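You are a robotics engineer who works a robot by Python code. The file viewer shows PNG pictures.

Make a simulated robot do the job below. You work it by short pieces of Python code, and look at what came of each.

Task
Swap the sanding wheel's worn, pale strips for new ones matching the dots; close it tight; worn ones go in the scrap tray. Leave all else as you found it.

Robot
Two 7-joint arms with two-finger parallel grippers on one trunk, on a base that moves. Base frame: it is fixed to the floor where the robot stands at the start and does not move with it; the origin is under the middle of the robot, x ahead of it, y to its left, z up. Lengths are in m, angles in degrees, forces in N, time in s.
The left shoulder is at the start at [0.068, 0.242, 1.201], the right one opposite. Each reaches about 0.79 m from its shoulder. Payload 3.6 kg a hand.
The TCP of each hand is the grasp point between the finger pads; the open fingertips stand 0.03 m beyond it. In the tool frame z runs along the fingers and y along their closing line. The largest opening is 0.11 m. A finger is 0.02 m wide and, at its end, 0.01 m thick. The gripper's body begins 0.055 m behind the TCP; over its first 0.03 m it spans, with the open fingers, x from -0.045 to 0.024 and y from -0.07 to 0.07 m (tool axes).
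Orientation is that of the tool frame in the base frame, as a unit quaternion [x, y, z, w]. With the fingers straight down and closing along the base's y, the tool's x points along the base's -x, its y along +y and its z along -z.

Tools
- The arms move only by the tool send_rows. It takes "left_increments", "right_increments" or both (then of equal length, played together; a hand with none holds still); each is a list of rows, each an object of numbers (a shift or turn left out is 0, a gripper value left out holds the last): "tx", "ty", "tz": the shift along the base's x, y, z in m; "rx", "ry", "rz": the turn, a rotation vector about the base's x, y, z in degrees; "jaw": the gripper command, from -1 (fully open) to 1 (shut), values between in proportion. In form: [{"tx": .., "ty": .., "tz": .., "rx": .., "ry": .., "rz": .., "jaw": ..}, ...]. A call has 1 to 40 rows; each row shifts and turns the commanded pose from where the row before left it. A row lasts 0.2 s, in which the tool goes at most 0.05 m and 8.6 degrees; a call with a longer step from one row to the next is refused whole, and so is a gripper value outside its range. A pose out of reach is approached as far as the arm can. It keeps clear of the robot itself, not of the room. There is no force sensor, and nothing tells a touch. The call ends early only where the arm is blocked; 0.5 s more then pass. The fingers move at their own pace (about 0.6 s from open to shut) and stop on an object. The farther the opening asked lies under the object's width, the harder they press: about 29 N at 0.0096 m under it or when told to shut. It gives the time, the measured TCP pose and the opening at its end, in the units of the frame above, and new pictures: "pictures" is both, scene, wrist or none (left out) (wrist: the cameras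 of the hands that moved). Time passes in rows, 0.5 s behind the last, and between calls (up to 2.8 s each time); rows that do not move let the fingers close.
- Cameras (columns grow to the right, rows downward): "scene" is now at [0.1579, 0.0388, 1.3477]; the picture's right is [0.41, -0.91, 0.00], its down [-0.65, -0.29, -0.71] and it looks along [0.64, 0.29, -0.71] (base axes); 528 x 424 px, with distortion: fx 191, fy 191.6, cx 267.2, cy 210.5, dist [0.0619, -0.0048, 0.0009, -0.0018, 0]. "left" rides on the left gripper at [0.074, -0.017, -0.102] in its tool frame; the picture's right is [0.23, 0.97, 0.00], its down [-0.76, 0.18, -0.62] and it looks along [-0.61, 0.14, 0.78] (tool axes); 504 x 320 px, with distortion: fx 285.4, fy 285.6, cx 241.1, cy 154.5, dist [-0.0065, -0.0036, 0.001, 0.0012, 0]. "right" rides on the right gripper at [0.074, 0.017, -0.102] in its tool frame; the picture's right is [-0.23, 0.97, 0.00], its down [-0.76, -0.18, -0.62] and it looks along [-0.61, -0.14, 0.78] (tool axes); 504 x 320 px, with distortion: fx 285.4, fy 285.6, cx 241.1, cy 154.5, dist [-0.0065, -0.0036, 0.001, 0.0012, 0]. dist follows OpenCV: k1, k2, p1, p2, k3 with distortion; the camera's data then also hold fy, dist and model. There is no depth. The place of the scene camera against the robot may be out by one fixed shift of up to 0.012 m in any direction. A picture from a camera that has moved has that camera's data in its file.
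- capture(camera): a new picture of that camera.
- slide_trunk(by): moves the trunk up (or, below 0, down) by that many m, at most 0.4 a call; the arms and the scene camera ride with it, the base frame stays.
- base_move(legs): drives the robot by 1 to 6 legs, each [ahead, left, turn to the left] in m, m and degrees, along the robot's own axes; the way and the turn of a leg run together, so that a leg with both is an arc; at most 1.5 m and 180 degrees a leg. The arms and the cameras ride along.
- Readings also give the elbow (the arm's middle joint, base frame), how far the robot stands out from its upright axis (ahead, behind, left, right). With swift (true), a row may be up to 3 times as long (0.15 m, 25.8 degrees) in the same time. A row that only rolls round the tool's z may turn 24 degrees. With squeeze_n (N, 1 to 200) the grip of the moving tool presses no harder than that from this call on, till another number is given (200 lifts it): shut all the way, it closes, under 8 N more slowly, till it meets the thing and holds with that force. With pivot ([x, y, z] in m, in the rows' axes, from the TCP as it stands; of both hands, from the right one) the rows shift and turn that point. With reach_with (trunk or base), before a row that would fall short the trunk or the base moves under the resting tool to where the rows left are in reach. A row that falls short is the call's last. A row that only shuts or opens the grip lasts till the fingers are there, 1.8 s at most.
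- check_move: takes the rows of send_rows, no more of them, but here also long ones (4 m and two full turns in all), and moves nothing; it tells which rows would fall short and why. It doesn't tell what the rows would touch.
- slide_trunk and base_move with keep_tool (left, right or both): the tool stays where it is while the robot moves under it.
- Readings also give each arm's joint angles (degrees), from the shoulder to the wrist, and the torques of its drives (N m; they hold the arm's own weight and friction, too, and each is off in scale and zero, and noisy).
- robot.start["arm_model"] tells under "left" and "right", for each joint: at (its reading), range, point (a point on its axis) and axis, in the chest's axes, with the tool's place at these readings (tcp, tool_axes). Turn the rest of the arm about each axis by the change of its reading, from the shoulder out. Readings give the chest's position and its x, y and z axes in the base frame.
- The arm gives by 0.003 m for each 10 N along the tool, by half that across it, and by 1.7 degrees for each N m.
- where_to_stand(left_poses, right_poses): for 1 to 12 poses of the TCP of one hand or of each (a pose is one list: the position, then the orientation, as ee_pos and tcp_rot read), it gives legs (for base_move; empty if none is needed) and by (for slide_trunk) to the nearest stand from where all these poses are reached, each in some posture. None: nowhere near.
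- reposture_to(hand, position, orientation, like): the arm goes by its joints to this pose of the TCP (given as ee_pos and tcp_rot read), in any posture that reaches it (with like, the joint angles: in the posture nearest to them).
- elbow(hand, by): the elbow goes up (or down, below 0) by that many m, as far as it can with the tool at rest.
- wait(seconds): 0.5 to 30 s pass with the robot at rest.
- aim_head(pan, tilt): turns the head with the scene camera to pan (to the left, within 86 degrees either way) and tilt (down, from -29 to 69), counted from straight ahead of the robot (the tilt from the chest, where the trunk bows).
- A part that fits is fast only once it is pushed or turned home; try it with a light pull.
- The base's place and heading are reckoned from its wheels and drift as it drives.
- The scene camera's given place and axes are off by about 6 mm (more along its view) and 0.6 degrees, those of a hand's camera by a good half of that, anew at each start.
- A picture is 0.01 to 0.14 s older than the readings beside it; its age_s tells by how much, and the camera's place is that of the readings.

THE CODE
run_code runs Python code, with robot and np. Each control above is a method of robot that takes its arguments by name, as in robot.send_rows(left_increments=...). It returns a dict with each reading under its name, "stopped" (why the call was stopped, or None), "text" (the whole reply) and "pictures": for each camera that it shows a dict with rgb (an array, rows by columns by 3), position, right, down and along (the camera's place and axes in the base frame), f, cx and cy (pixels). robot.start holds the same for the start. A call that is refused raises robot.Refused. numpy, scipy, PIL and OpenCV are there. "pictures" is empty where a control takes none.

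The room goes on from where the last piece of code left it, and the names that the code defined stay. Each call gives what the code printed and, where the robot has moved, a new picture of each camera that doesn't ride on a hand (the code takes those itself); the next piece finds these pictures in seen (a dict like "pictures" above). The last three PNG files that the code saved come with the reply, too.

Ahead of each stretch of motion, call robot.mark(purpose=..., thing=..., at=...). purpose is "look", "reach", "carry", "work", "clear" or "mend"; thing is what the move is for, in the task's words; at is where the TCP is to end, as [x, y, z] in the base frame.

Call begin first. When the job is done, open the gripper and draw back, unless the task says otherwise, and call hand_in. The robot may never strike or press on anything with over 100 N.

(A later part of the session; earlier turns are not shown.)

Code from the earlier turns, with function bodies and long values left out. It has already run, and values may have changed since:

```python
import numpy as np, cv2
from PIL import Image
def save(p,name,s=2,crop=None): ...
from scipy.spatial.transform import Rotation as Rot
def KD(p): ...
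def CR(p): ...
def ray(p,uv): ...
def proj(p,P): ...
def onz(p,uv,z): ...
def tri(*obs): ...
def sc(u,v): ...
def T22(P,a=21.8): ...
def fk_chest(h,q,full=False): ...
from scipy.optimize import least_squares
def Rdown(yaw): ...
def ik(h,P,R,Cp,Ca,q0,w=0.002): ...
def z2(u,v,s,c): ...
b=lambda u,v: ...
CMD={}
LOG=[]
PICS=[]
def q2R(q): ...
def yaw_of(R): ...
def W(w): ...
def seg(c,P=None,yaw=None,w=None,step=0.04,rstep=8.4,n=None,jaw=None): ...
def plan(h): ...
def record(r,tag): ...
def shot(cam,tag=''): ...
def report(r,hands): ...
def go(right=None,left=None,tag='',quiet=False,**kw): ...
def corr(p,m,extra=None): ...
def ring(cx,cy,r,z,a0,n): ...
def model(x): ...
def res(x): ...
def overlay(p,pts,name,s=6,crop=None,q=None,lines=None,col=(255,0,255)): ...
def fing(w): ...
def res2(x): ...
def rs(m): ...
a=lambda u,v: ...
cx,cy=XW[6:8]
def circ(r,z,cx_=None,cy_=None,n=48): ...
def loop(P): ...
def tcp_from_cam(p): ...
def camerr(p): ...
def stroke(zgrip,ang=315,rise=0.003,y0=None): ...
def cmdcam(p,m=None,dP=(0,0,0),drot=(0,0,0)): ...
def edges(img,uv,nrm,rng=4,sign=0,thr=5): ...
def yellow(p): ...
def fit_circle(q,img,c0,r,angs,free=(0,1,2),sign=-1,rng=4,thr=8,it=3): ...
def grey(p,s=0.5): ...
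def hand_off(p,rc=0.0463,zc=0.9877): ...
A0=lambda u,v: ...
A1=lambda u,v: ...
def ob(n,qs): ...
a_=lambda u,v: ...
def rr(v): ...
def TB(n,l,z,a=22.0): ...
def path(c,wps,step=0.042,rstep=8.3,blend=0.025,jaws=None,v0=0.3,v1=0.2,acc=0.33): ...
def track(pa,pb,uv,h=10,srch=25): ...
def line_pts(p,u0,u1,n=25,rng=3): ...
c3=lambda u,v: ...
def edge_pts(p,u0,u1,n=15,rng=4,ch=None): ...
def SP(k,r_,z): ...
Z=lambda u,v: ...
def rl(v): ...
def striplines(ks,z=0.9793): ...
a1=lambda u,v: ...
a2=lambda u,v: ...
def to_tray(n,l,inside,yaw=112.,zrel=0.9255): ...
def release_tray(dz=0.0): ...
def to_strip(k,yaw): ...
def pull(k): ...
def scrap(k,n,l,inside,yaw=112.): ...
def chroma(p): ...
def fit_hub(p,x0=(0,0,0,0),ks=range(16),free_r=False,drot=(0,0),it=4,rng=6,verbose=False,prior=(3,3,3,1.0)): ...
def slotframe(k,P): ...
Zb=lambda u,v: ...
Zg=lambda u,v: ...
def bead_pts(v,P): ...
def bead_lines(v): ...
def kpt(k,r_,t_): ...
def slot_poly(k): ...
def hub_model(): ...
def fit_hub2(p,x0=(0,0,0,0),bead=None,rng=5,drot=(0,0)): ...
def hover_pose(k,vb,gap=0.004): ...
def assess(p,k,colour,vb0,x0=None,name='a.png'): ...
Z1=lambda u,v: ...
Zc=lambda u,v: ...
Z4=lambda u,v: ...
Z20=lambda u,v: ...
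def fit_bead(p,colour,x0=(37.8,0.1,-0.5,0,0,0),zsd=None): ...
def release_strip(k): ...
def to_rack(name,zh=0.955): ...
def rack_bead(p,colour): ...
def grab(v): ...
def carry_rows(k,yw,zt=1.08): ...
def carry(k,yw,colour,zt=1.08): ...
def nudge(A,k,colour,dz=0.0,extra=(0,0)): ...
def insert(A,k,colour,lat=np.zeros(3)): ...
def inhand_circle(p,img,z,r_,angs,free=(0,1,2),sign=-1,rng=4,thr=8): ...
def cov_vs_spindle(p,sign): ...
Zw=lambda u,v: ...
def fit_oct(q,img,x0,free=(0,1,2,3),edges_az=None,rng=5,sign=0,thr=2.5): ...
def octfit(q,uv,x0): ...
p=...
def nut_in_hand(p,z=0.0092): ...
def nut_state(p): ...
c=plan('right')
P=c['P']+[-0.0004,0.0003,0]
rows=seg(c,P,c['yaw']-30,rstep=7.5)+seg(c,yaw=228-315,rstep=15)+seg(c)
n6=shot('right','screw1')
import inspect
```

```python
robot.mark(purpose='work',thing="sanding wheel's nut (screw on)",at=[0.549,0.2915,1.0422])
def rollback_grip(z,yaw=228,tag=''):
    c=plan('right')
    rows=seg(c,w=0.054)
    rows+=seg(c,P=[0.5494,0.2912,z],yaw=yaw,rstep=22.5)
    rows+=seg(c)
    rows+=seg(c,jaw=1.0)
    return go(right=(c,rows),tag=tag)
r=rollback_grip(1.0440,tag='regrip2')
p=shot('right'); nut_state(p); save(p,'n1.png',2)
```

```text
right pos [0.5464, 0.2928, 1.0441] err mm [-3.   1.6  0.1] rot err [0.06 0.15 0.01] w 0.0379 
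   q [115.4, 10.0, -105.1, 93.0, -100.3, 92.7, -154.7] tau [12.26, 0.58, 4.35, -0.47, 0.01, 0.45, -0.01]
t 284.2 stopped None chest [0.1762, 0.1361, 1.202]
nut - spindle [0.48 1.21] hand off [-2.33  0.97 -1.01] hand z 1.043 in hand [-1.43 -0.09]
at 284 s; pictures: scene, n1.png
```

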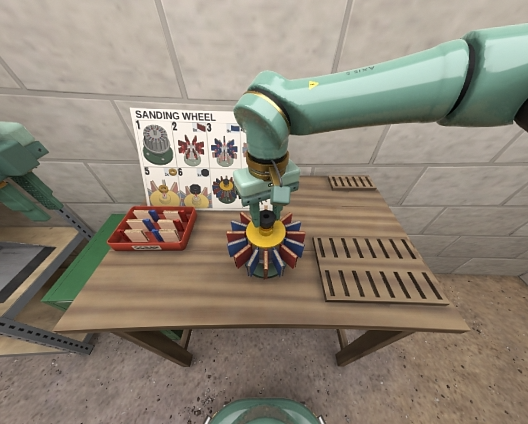

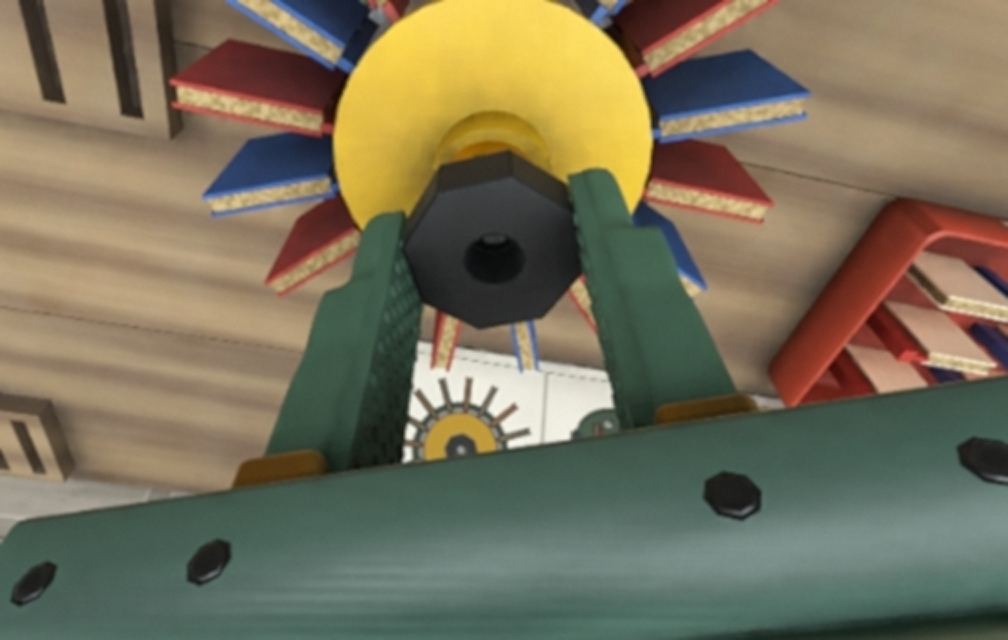

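```python
def stroke(yaw,z,rstep=15,tag='',xy=(0.5485,0.2915)):
    c=plan('right')
    rows=seg(c,P=[xy[0],xy[1],z],yaw=yaw,rstep=rstep)
    return go(right=(c,rows),tag=tag)
r=stroke(-87,1.0422,tag='screw2')
p=shot('right'); nut_state(p); save(p,'n2.png',2)
```

```text
right pos [0.5463, 0.292, 1.0424] err mm [-2.2  0.5  0.2] rot err [ 0.    0.   -0.25] w 0.0379 
   q [92.9, 10.5, -78.7, 92.6, -138.2, 125.4, 146.8] tau [12.38, -1.26, 4.77, 1.95, 0.15, 0.32, -0.03]
t 288.8 stopped None chest [0.1761, 0.1351, 1.2037]
nut - spindle [-0.41  1.62] hand off [-1.36  0.43 -0.76] hand z 1.0414 in hand [-1.64 -0.15]
at 289 s; pictures: scene, n2.png
```

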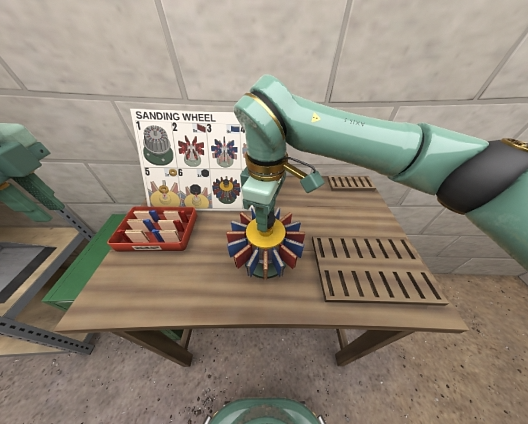

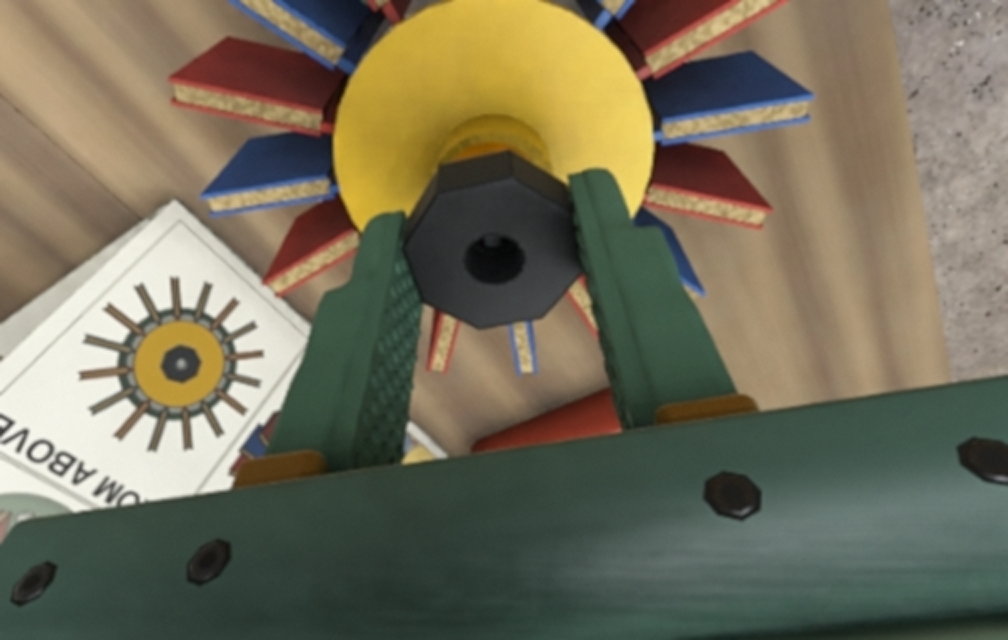

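```python
r=rollback_grip(1.0424,tag='regrip3')
if abs(r['right_width']-0.0379)<0.001 and not r['stopped']:
    r=stroke(-87,1.0408,tag='screw3')
p=shot('right'); nut_state(p); save(p,'n3.png',2)
```

```text
right pos [0.5459, 0.2928, 1.0419] err mm [-3.5  1.6 -0.5] rot err [ 0.12  0.3  -0.1 ] w 0.0379 
   q [114.7, 9.9, -105.2, 92.6, -100.5, 92.4, -154.7] tau [13.27, 0.84, 4.04, -1.29, -0.51, 0.13, 0.03]
t 293.1 stopped None chest [0.1756, 0.135, 1.2033]
right pos [0.5459, 0.2923, 1.0404] err mm [-2.6  0.8 -0.4] rot err [-0.09  0.4  -0.57] w 0.0379 
   q [93.6, 10.8, -79.9, 92.4, -136.2, 123.5, 147.8] tau [13.39, 1.03, 5.79, 0.29, -0.36, 0.1, -0.01]
t 297.7 stopped None chest [0.1755, 0.1353, 1.2035]
nut - spindle [-0.58  1.99] hand off [-1.51  0.5  -1.65] hand z 1.0392 in hand [-1.95 -0.14]
at 298 s; pictures: scene, n3.png
```

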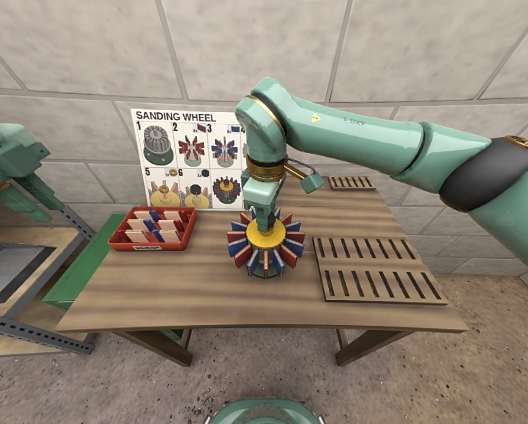

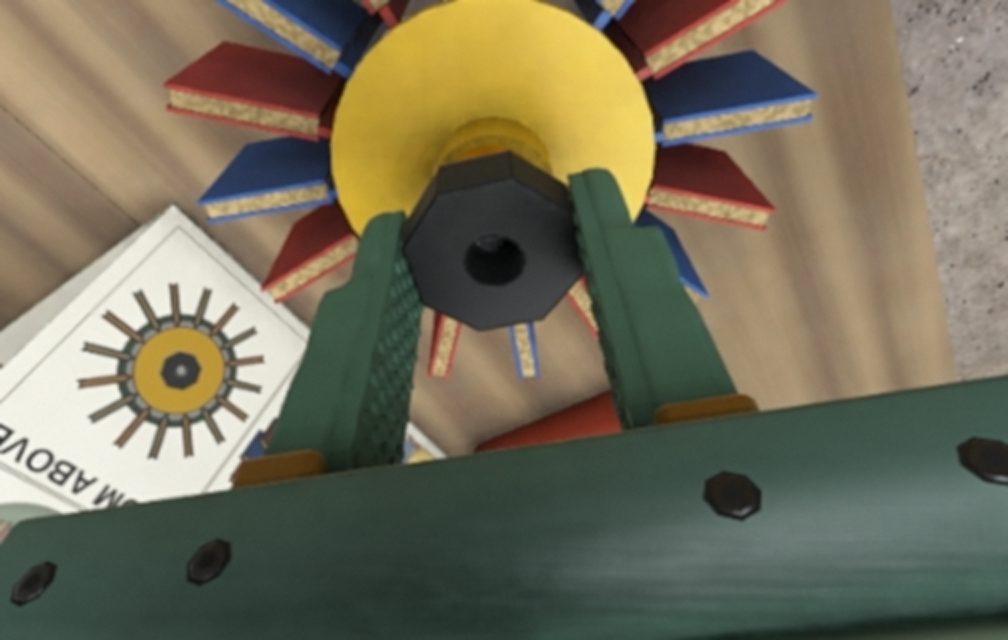

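```python
r=rollback_grip(1.0410,tag='regrip4')
if abs(r['right_width']-0.0379)<0.001 and not r['stopped']:
    r=stroke(228-210,1.0400,tag='screw4a',xy=(0.5488,0.2914))
p=shot('right'); nut_state(p); save(p,'n4.png',2)
```

```text
right pos [0.5463, 0.2928, 1.0402] err mm [-3.1  1.6 -0.8] rot err [0.12 0.3  0.05] w 0.0379 
   q [115.2, 9.7, -106.2, 92.5, -99.6, 91.2, -154.6] tau [13.27, 2.53, 3.75, -1.27, -0.51, 0.47, 0.01]
t 302.5 stopped None chest [0.1756, 0.1356, 1.2034]
right pos [0.5452, 0.2924, 1.0399] err mm [-3.6  1.  -0.1] rot err [-0.32 -0.17  0.19] w 0.0379 
   q [103.6, 11.3, -91.9, 92.7, -119.0, 108.4, 50.5] tau [13.5, 3.15, 4.93, -1.23, -1.35, 0.03, 0.08]
t 305.7 stopped None chest [0.1746, 0.1363, 1.2023]
nut - spindle [-2.5 -0.5] hand off [-2.18  0.1  -2.29] hand z 1.0377 in hand [-1.44 -0.43]
at 306 s; pictures: scene, n4.png
```

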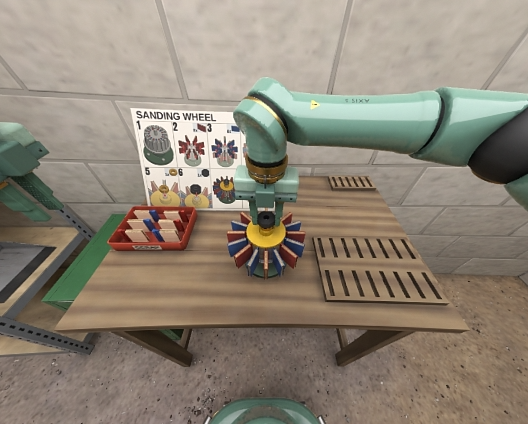

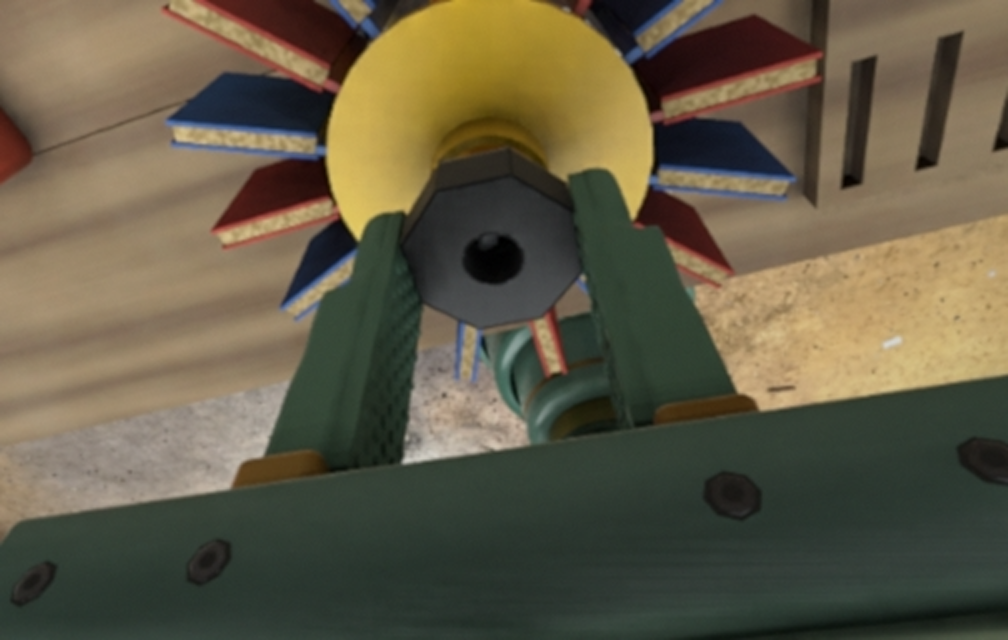

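```python
r=stroke(-87,1.0394,rstep=12,tag='screw4b',xy=(0.5485,0.2915))
p=shot('right'); nut_state(p); save(p,'n5.png',2)
```

```text
right pos [0.5468, 0.293, 1.038] err mm [-1.7  1.5 -1.4] rot err [-0.09  0.4  -0.  ] w 0.0379 
   q [93.4, 10.7, -79.9, 92.3, -136.3, 123.4, 147.2] tau [12.53, 1.99, 4.33, 0.42, -0.58, 0.16, 0.08]
t 308.0 stopped None chest [0.1744, 0.1357, 1.2042]
nut - spindle [-0.51  2.04] hand off [-1.54  1.3  -1.92] hand z 1.0375 in hand [-1.19 -0.21]
at 308 s; pictures: scene, n5.png
```

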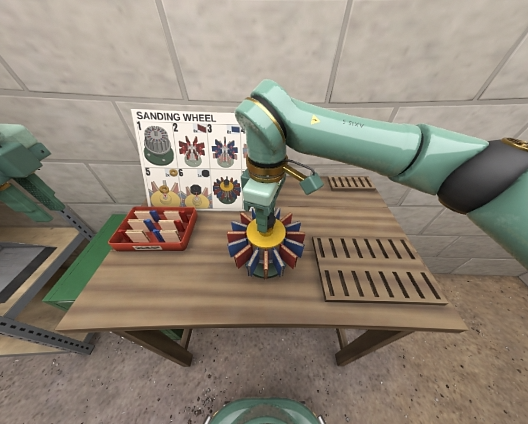

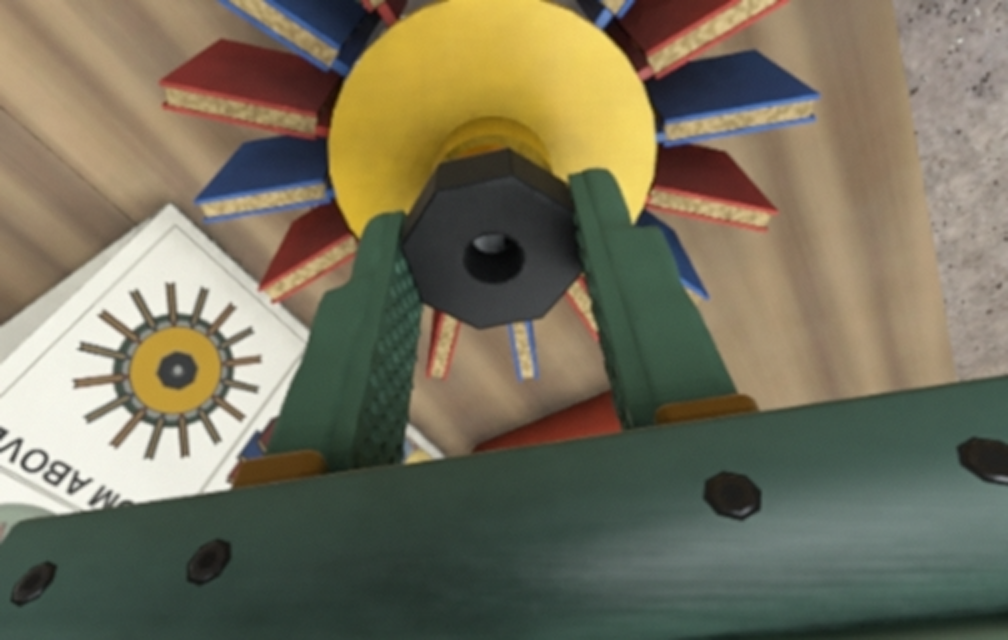

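```python
r=rollback_grip(1.0398,tag='regrip5')
def zerr(r):
    R=q2R(r['right_tcp_rot']); return np.degrees(Rot.from_matrix(R@CMD['right']['R'].T).as_rotvec())[2]
if abs(r['right_width']-0.0379)<0.001 and not r['stopped']:
    y=228; z=1.0398
    while y>-80:
        y-=45; z-=0.0002
        r=stroke(y,z,rstep=9,tag='screw5',xy=(0.5488,0.2913))
        if r['stopped'] or abs(r['right_joint torques'][6])>0.3 or zerr(r)>1.5 or r['right_width']>0.0386: break
    print('yaw',y)
p=shot('right'); nut_state(p); save(p,'n6.png',2)
```

```text
right pos [0.549, 0.2945, 1.0392] err mm [-0.4  3.3 -0.6] rot err [ 0.07  0.41 -0.35] w 0.0379 
   q [115.4, 9.4, -106.5, 91.9, -99.1, 91.0, -154.6] tau [13.13, 2.57, 4.14, -1.43, -0.58, 0.46, 0.11]
t 312.2 stopped None chest [0.1758, 0.1357, 1.2022]
right pos [0.5487, 0.2919, 1.0369] err mm [-0.1  0.6 -2.7] rot err [ 0.46  0.13 -0.14] w 0.0379 
   q [113.3, 10.4, -103.8, 92.6, -102.9, 93.7, -109.8] tau [12.02, 1.48, 4.47, -0.27, -0.11, 0.35, 0.09]
t 313.6 stopped None chest [0.1763, 0.1357, 1.202]
right pos [0.5482, 0.2908, 1.0376] err mm [-0.6 -0.5 -1.8] rot err [ 0.32 -0.12 -0.35] w 0.0379 
   q [111.5, 10.9, -101.8, 93.0, -105.9, 96.1, -65.0] tau [13.75, 0.47, 5.65, -2.0, -0.54, -0.71, 0.07]
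t 314.9 stopped None chest [0.1755, 0.1356, 1.202]
right pos [0.5475, 0.2904, 1.0378] err mm [-1.3 -0.9 -1.4] rot err [ 0.01 -0.32 -0.32] w 0.0379 
   q [109.6, 11.2, -99.3, 93.4, -109.3, 99.1, -20.4] tau [14.6, 0.55, 6.64, -3.5, -1.61, -1.27, 0.07]
t 316.3 stopped None chest [0.1752, 0.1356, 1.2019]
right pos [0.5446, 0.2909, 1.0376] err mm [-4.2 -0.4 -1.4] rot err [-0.31 -0.14  0.01] w 0.0379 
   q [105.8, 11.3, -95.1, 93.1, -115.1, 104.5, 22.5] tau [15.18, 2.4, 6.34, -3.31, -2.03, -0.98, 0.11]
t 317.6 stopped None chest [0.1738, 0.1344, 1.2021]
right pos [0.5426, 0.2923, 1.0383] err mm [-6.2  1.  -0.5] rot err [-0.24  0.57  1.81] w 0.0396 
   q [102.6, 11.4, -91.2, 92.9, -119.5, 108.9, 63.7] tau [16.46, 6.27, 5.04, -4.38, -2.77, -0.16, 1.14]
t 319.1 stopped None chest [0.1737, 0.1351, 1.2037]
yaw 3
nut - spindle [-4.87 -0.06] hand off [-6.19  0.16 -2.85] hand z 1.036 in hand [ 0.16 -0.43]
at 319 s; pictures: scene, n6.png
```

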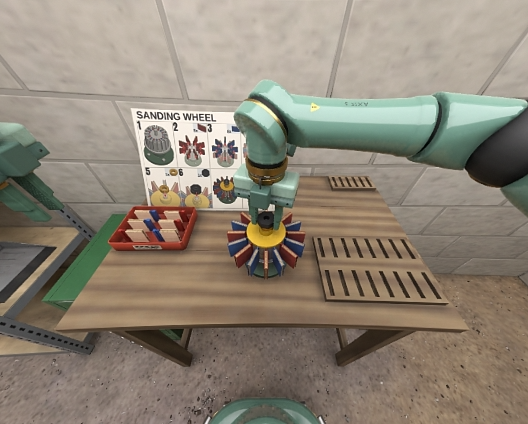

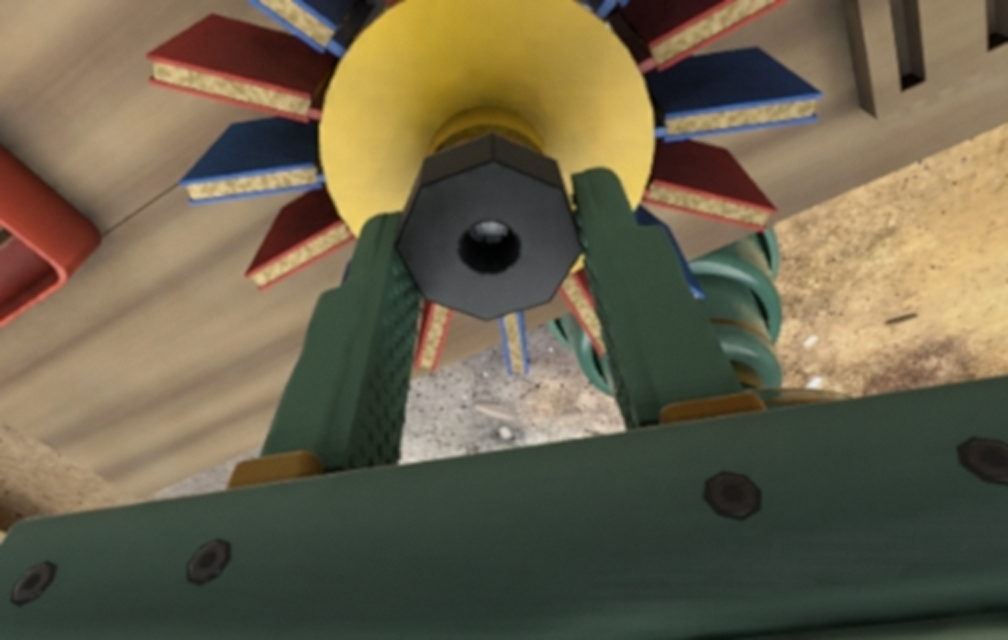

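```python
a=cv2.resize(PICS[8]['rgb'][0:190,140:350],None,fx=4,fy=4,interpolation=cv2.INTER_CUBIC)
b=cv2.resize(p['rgb'][0:190,140:350],None,fx=4,fy=4,interpolation=cv2.INTER_CUBIC)
Image.fromarray(np.hstack([a,b])).save('cmp.png')
```

```text
at 319 s; pictures: cmp.png
```

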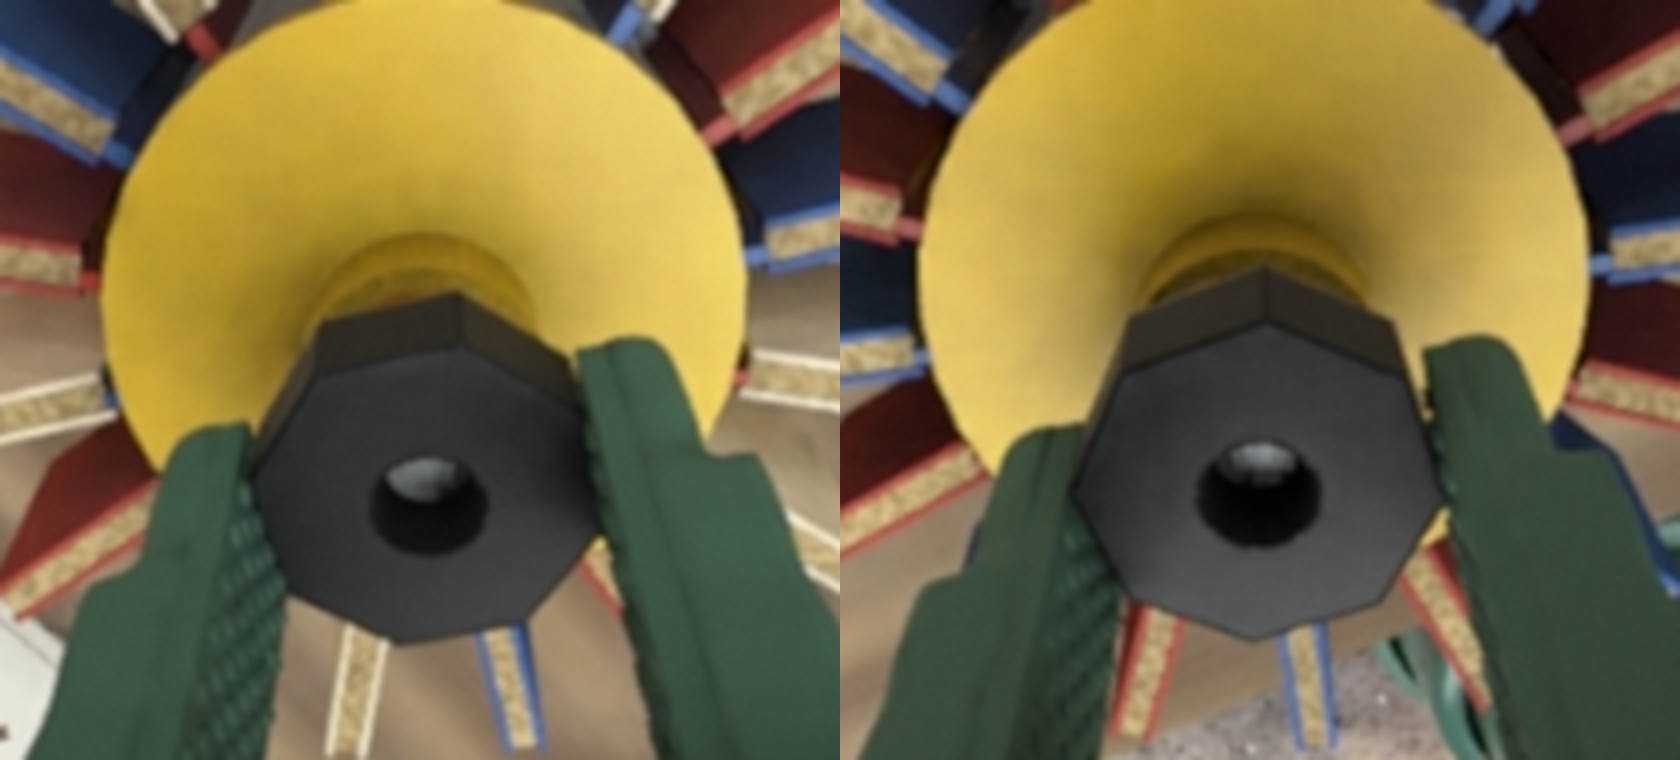

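```python
def nut_height(p):
    y=LOG[p['log']]['cmd']['right']['yaw']; r_=LOG[p['log']]['r']
    R=q2R(r_['right_tcp_rot']); e=np.degrees(Rot.from_matrix(R@LOG[p['log']]['cmd']['right']['R'].T).as_rotvec())
    out=[]
    for dr in ((0,0,0),e):
        q=cmdcam(p,drot=dr)
        v,n,_=fit_circle(q,yellow(p),[cx,cy,0.9877],0.0463,np.arange(-105,106,3)+y)
        w,n2,e2=fit_circle(q,grey(p),[v[0],v[1],v[2]+0.0431],0.0069,np.arange(70,291,6)+y,free=(2,3),sign=1,rng=3,thr=1.2)
        out.append((round(1000*(w[2]-v[2]),2),round(1000*w[3],2),n2,e2))
    return out
for q in (PICS[8],PICS[10],PICS[12],PICS[-3],PICS[-2],PICS[-1]):
    if q['cam']=='right': print(LOG[q['log']]['tag'],nut_height(q))
```

```text
grip nut [(np.float64(42.78), np.float64(7.04), 37, 0.3), (np.float64(43.14), np.float64(6.9), 37, 0.2)]
un1 [(np.float64(42.95), np.float64(7.0), 37, 0.29), (np.float64(43.17), np.float64(7.01), 37, 0.33)]
un2 [(np.float64(43.96), np.float64(7.07), 37, 0.4), (np.float64(44.23), np.float64(7.02), 37, 0.37)]
screw4a [(np.float64(42.62), np.float64(7.55), 32, 0.35), (np.float64(43.18), np.float64(7.19), 36, 0.33)]
screw4b [(np.float64(43.47), np.float64(6.92), 37, 0.08), (np.float64(44.1), np.float64(6.61), 37, 0.17)]
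screw5 [(np.float64(42.16), np.float64(7.38), 34, 0.36), (np.float64(42.06), np.float64(7.08), 37, 0.29)]
at 319 s; pictures: none, as the robot has not moved
```

```python
def nut_angle(p,pts,x0):
    r_=LOG[p['log']]['r']; R=q2R(r_['right_tcp_rot']); e=np.degrees(Rot.from_matrix(R@LOG[p['log']]['cmd']['right']['R'].T).as_rotvec())
    q=cmdcam(p,drot=e); K,D=KD(q)
    uv=np.array([[(X-x0+.5)/4-.5+140,(Y+.5)/4-.5] for X,Y in pts],float)
    d=np.c_[cv2.undistortPoints(uv.reshape(-1,1,2),K,D).reshape(-1,2),np.ones(len(uv))]@CR(q).T
    P=q['position']+d*((1.0325-q['position'][2])/d[:,2])[:,None]
    s=least_squares(lambda v:np.linalg.norm(P[:,:2]-v[:2],axis=1)-v[2],[cx,cy,0.02])
    a=np.degrees(np.arctan2(P[:,1]-s.x[1],P[:,0]-s.x[0]))
    return np.round((a-22.5+22.5)%45-22.5,1),np.round(s.x,4)
print(nut_angle(p,[(1266,322),(1398,382),(1447,497),(1381,601),(1256,638),(1130,600),(1072,495),(1122,378)],840))
print(nut_angle(PICS[8],[(462,346),(252,477),(290,590),(405,645),(528,620),(318,376)],0))
```

```text
(array([12.3, 13.8, 14.4, 14.4, 13.6, 12.3, 12.6, 12.8]), array([0.5521, 0.2918, 0.0207]))
(array([ 0. , -3.1, -1.2,  1.2,  1.5, -0.4]), array([0.546 , 0.2916, 0.0203]))
at 319 s; pictures: none, as the robot has not moved
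```

```python
robot.mark(purpose='work',thing="sanding wheel's nut (final tightening)",at=[0.5488,0.2915,1.039])
c=plan('right')
rows=seg(c,w=0.052)
rows+=seg(c,P=[0.5488,0.2915,1.0392],yaw=13.3,n=2)
rows+=seg(c)
rows+=seg(c,jaw=1.0)
r=go(right=(c,rows),tag='regrip6')
p0=shot('right')
if abs(r['right_width']-0.0379)<0.001 and not r['stopped']:
    r=stroke(1.3,1.0391,rstep=3,tag='nip',xy=(0.5488,0.2915))
p=shot('right')
a=cv2.resize(p0['rgb'][0:190,140:350],None,fx=4,fy=4,interpolation=cv2.INTER_CUBIC)
b=cv2.resize(p['rgb'][0:190,140:350],None,fx=4,fy=4,interpolation=cv2.INTER_CUBIC)
Image.fromarray(np.hstack([a,b])).save('cmp.png')
```

```text
right pos [0.5485, 0.2935, 1.0378] err mm [-0.3  2.  -1.4] rot err [0.11 0.01 0.03] w 0.0382 
   q [103.6, 11.5, -92.2, 92.3, -118.6, 107.6, 55.1] tau [14.01, 0.43, 5.27, 1.18, -0.12, 0.52, 0.15]
t 321.1 stopped None chest [0.1753, 0.1366, 1.2028]
right pos [0.5515, 0.294, 1.0387] err mm [ 2.7  2.5 -0.4] rot err [ 0.12 -0.11  1.45] w 0.0397 
   q [102.9, 11.7, -91.2, 92.5, -120.0, 108.6, 65.2] tau [12.52, -0.41, 5.26, 0.85, 1.03, 1.47, 0.96]
t 322.1 stopped None chest [0.1766, 0.1364, 1.203]
at 322 s; pictures: scene, cmp.png
```

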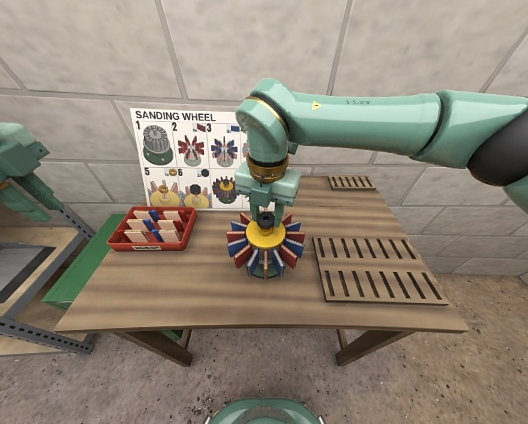

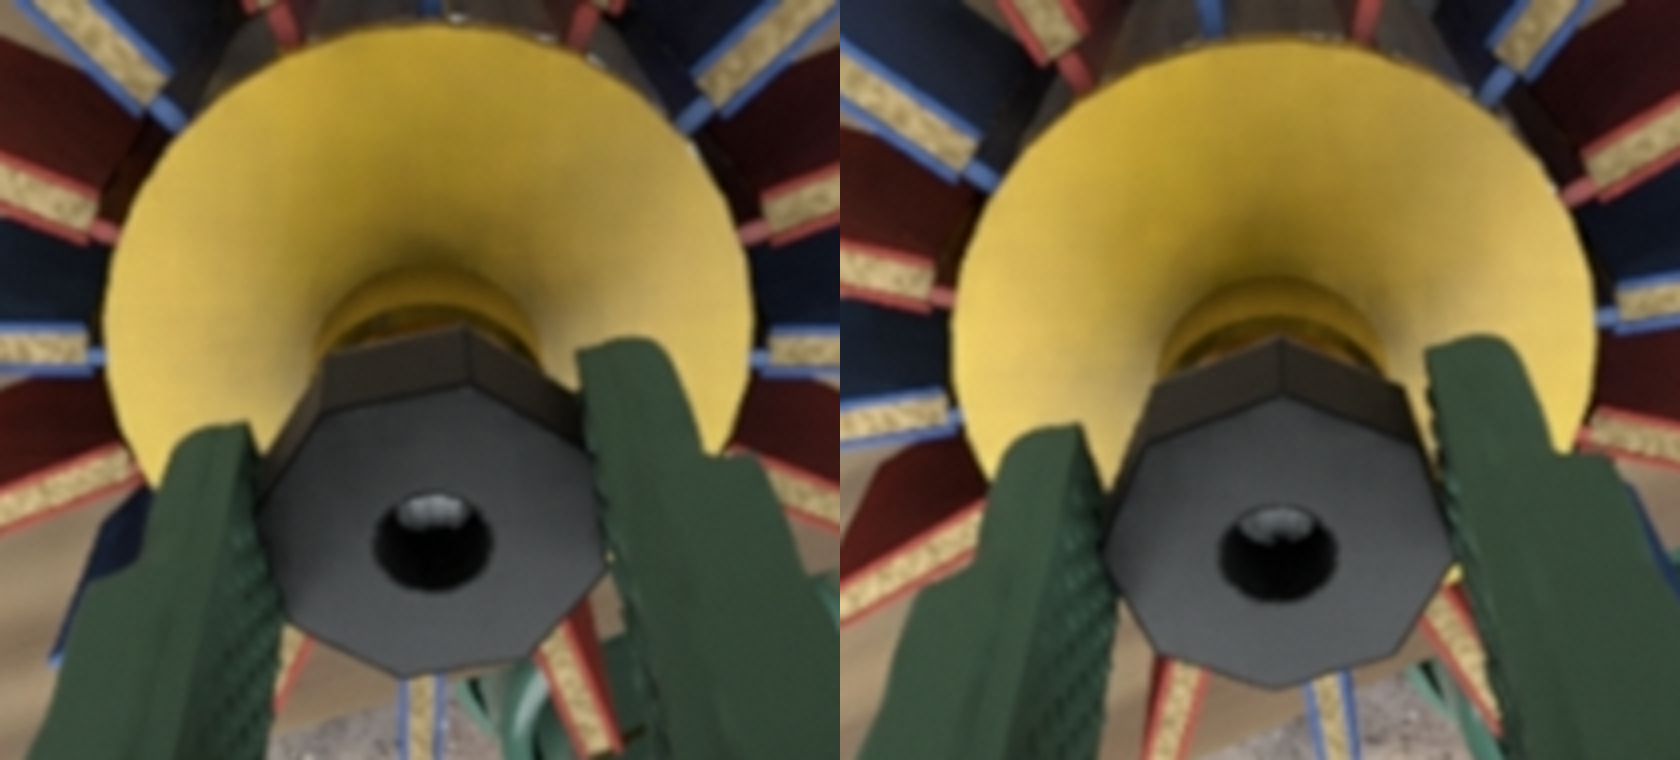

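```python
goal=[0.47,0.12,1.17]
robot.mark(purpose='clear',thing="sanding wheel's nut",at=goal)
c=plan('right')
rows=seg(c,w=0.065)
rows+=seg(c,P=[0.5488,0.2915,1.10],jaw=-1,step=0.032)
rows+=seg(c,P=[0.535,0.262,1.135],n=1)
rows+=seg(c,P=goal,yaw=22,step=0.04)
print(robot.check_move(right_increments=rows)['text'])
```

```text
every row is in reach
at 322 s; pictures: scene
```

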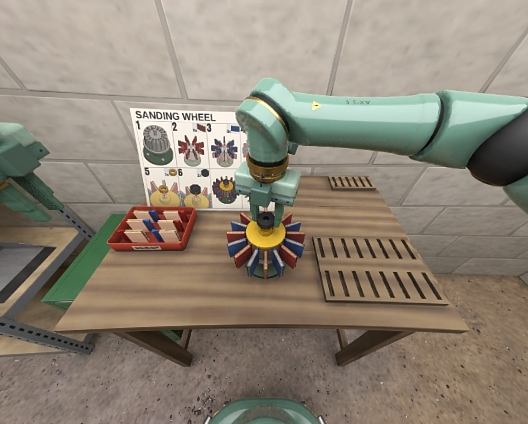

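```python
goal=[0.50,0.14,1.16]
robot.mark(purpose='clear',thing="sanding wheel's nut",at=goal)
c=plan('right')
rows=seg(c,w=0.065)
rows+=path(c,[([0.5488,0.2915,1.125],5),(goal,22)],jaws={0.15:0.11},blend=0.035)
cl=plan('left'); rl=seg(cl,jaw=-1,n=len(rows))
r=go(right=(c,rows),left=(cl,rl),tag='clear')
ps=shot('scene'); save(ps,'fin_scene.png',4,(90,150,470,340))
pr=shot('right'); save(pr,'fin_right.png',2)
pl=shot('left'); save(pl,'fin_left.png',2)
```

```text
right pos [0.5009, 0.1414, 1.1603] err mm [0.9 1.4 0.3] rot err [ 0.04 -0.23  0.15] w 0.1097 
   q [118.0, 35.9, -81.5, 122.0, -106.9, 121.3, 47.6] tau [10.0, -2.1, 4.39, -1.52, -0.13, -0.01, -0.05]
left pos [0.3706, 0.6239, 1.1012] err mm [-2.3 -1.3  1.2] rot err [-0.06 -0.09 -0.24] w 0.1098 
   q [88.3, 72.3, -61.3, 112.3, 149.7, -141.0, 4.4] tau [8.92, 0.81, 9.31, -0.28, -0.08, 0.0, 0.04]
t 325.2 stopped None chest [0.1746, 0.1356, 1.2026]
at 325 s; pictures: scene, fin_scene.png, fin_right.png, fin_left.png
```

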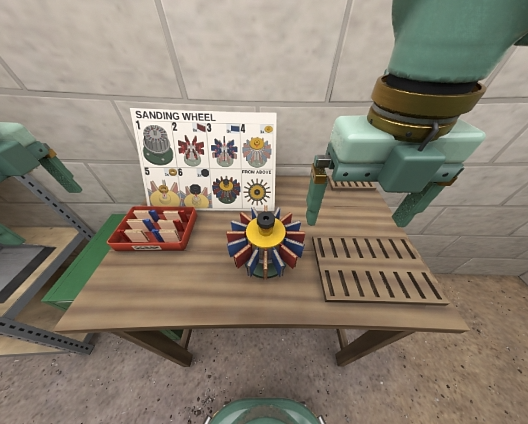

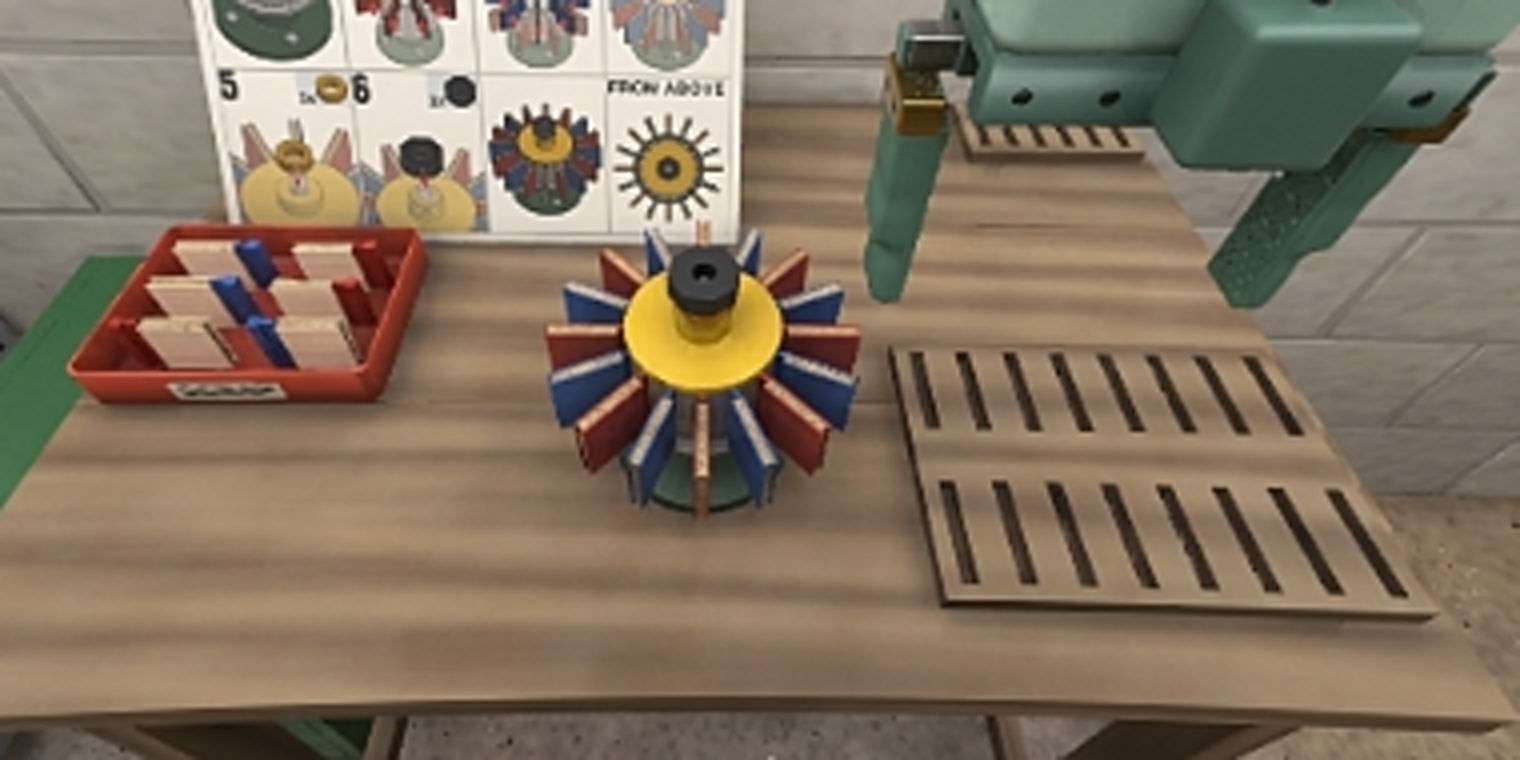

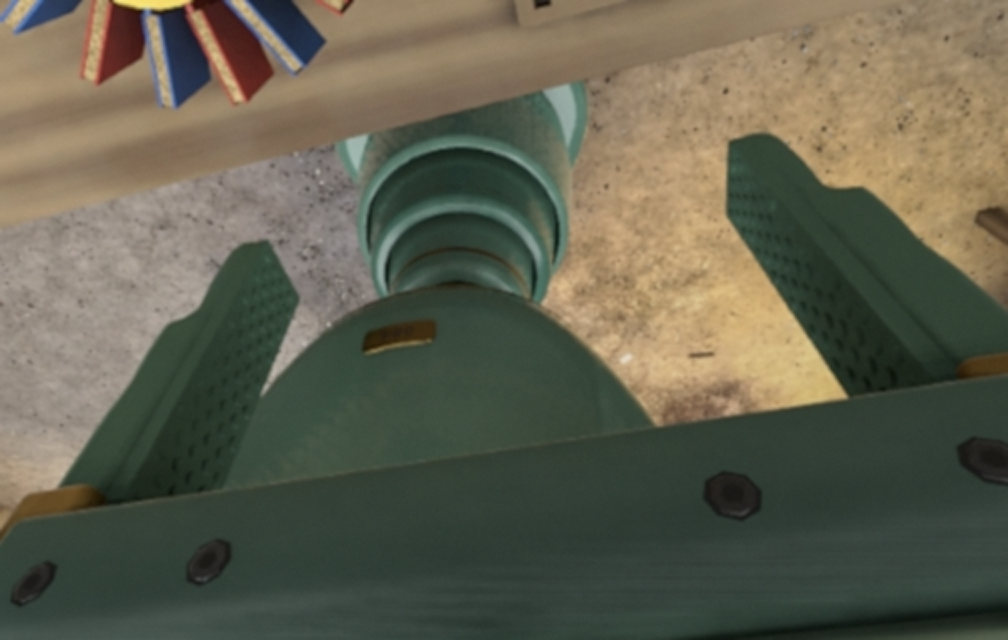

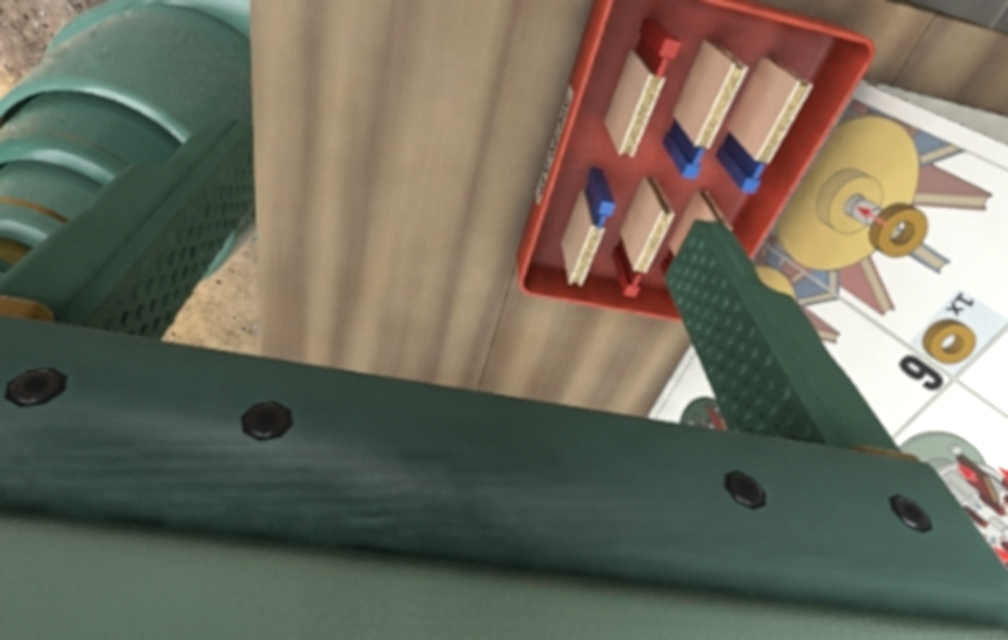

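```python
a=cv2.resize(PICS[1]['rgb'][95:345,50:480],None,fx=2.5,fy=2.5,interpolation=cv2.INTER_CUBIC)
b=cv2.resize(ps['rgb'][95:345,50:480],None,fx=2.5,fy=2.5,interpolation=cv2.INTER_CUBIC)
Image.fromarray(np.vstack([a,b])).save('before_after.png')
```

```text
at 325 s; pictures: before_after.png
```

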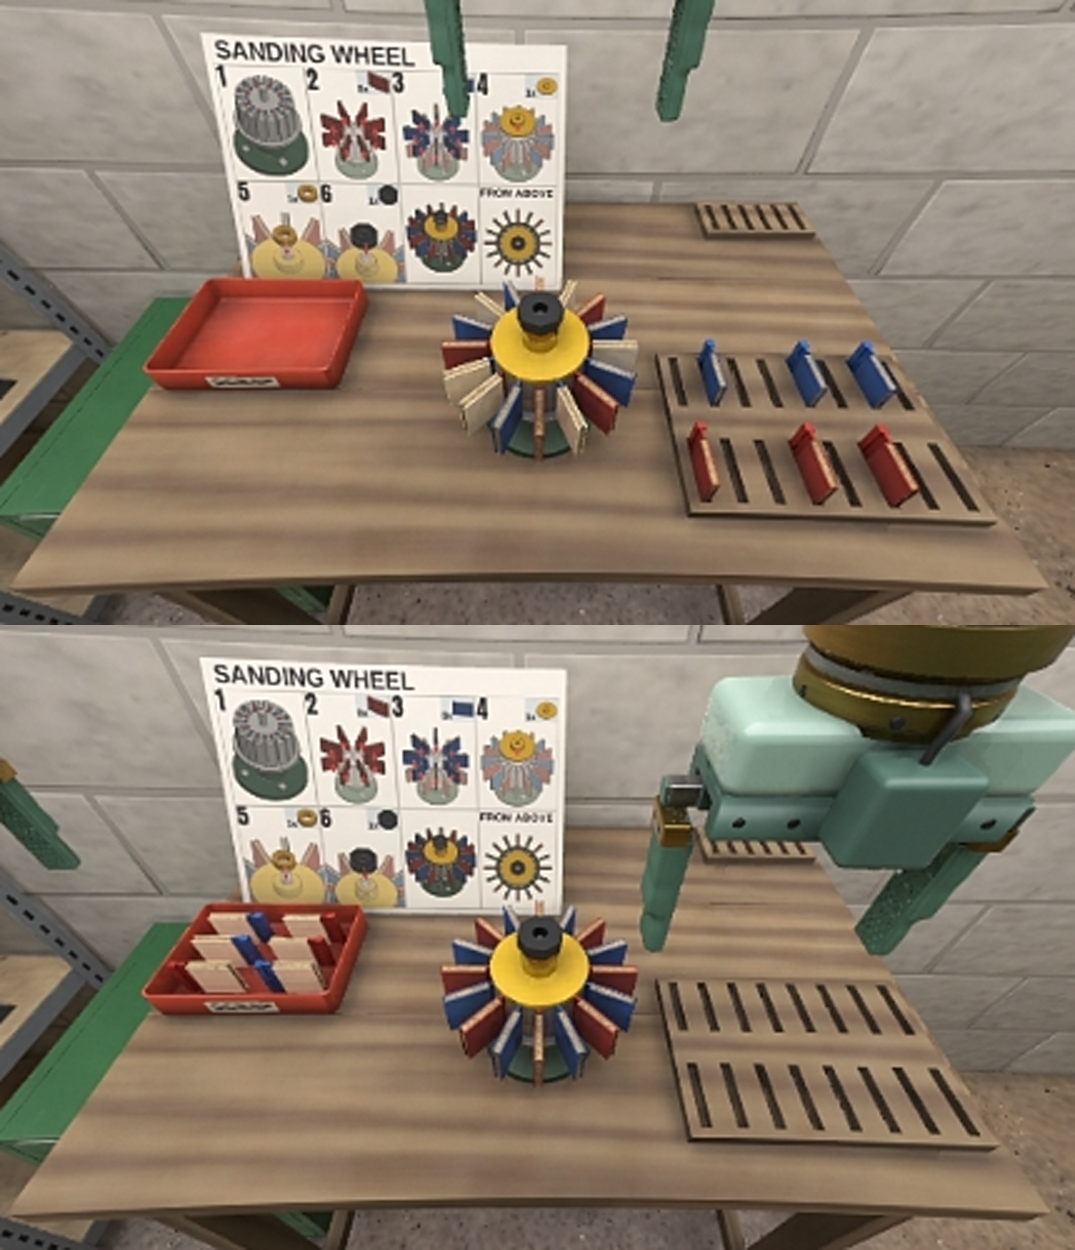

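Request:
hand_in()

```text
Handed in.
```

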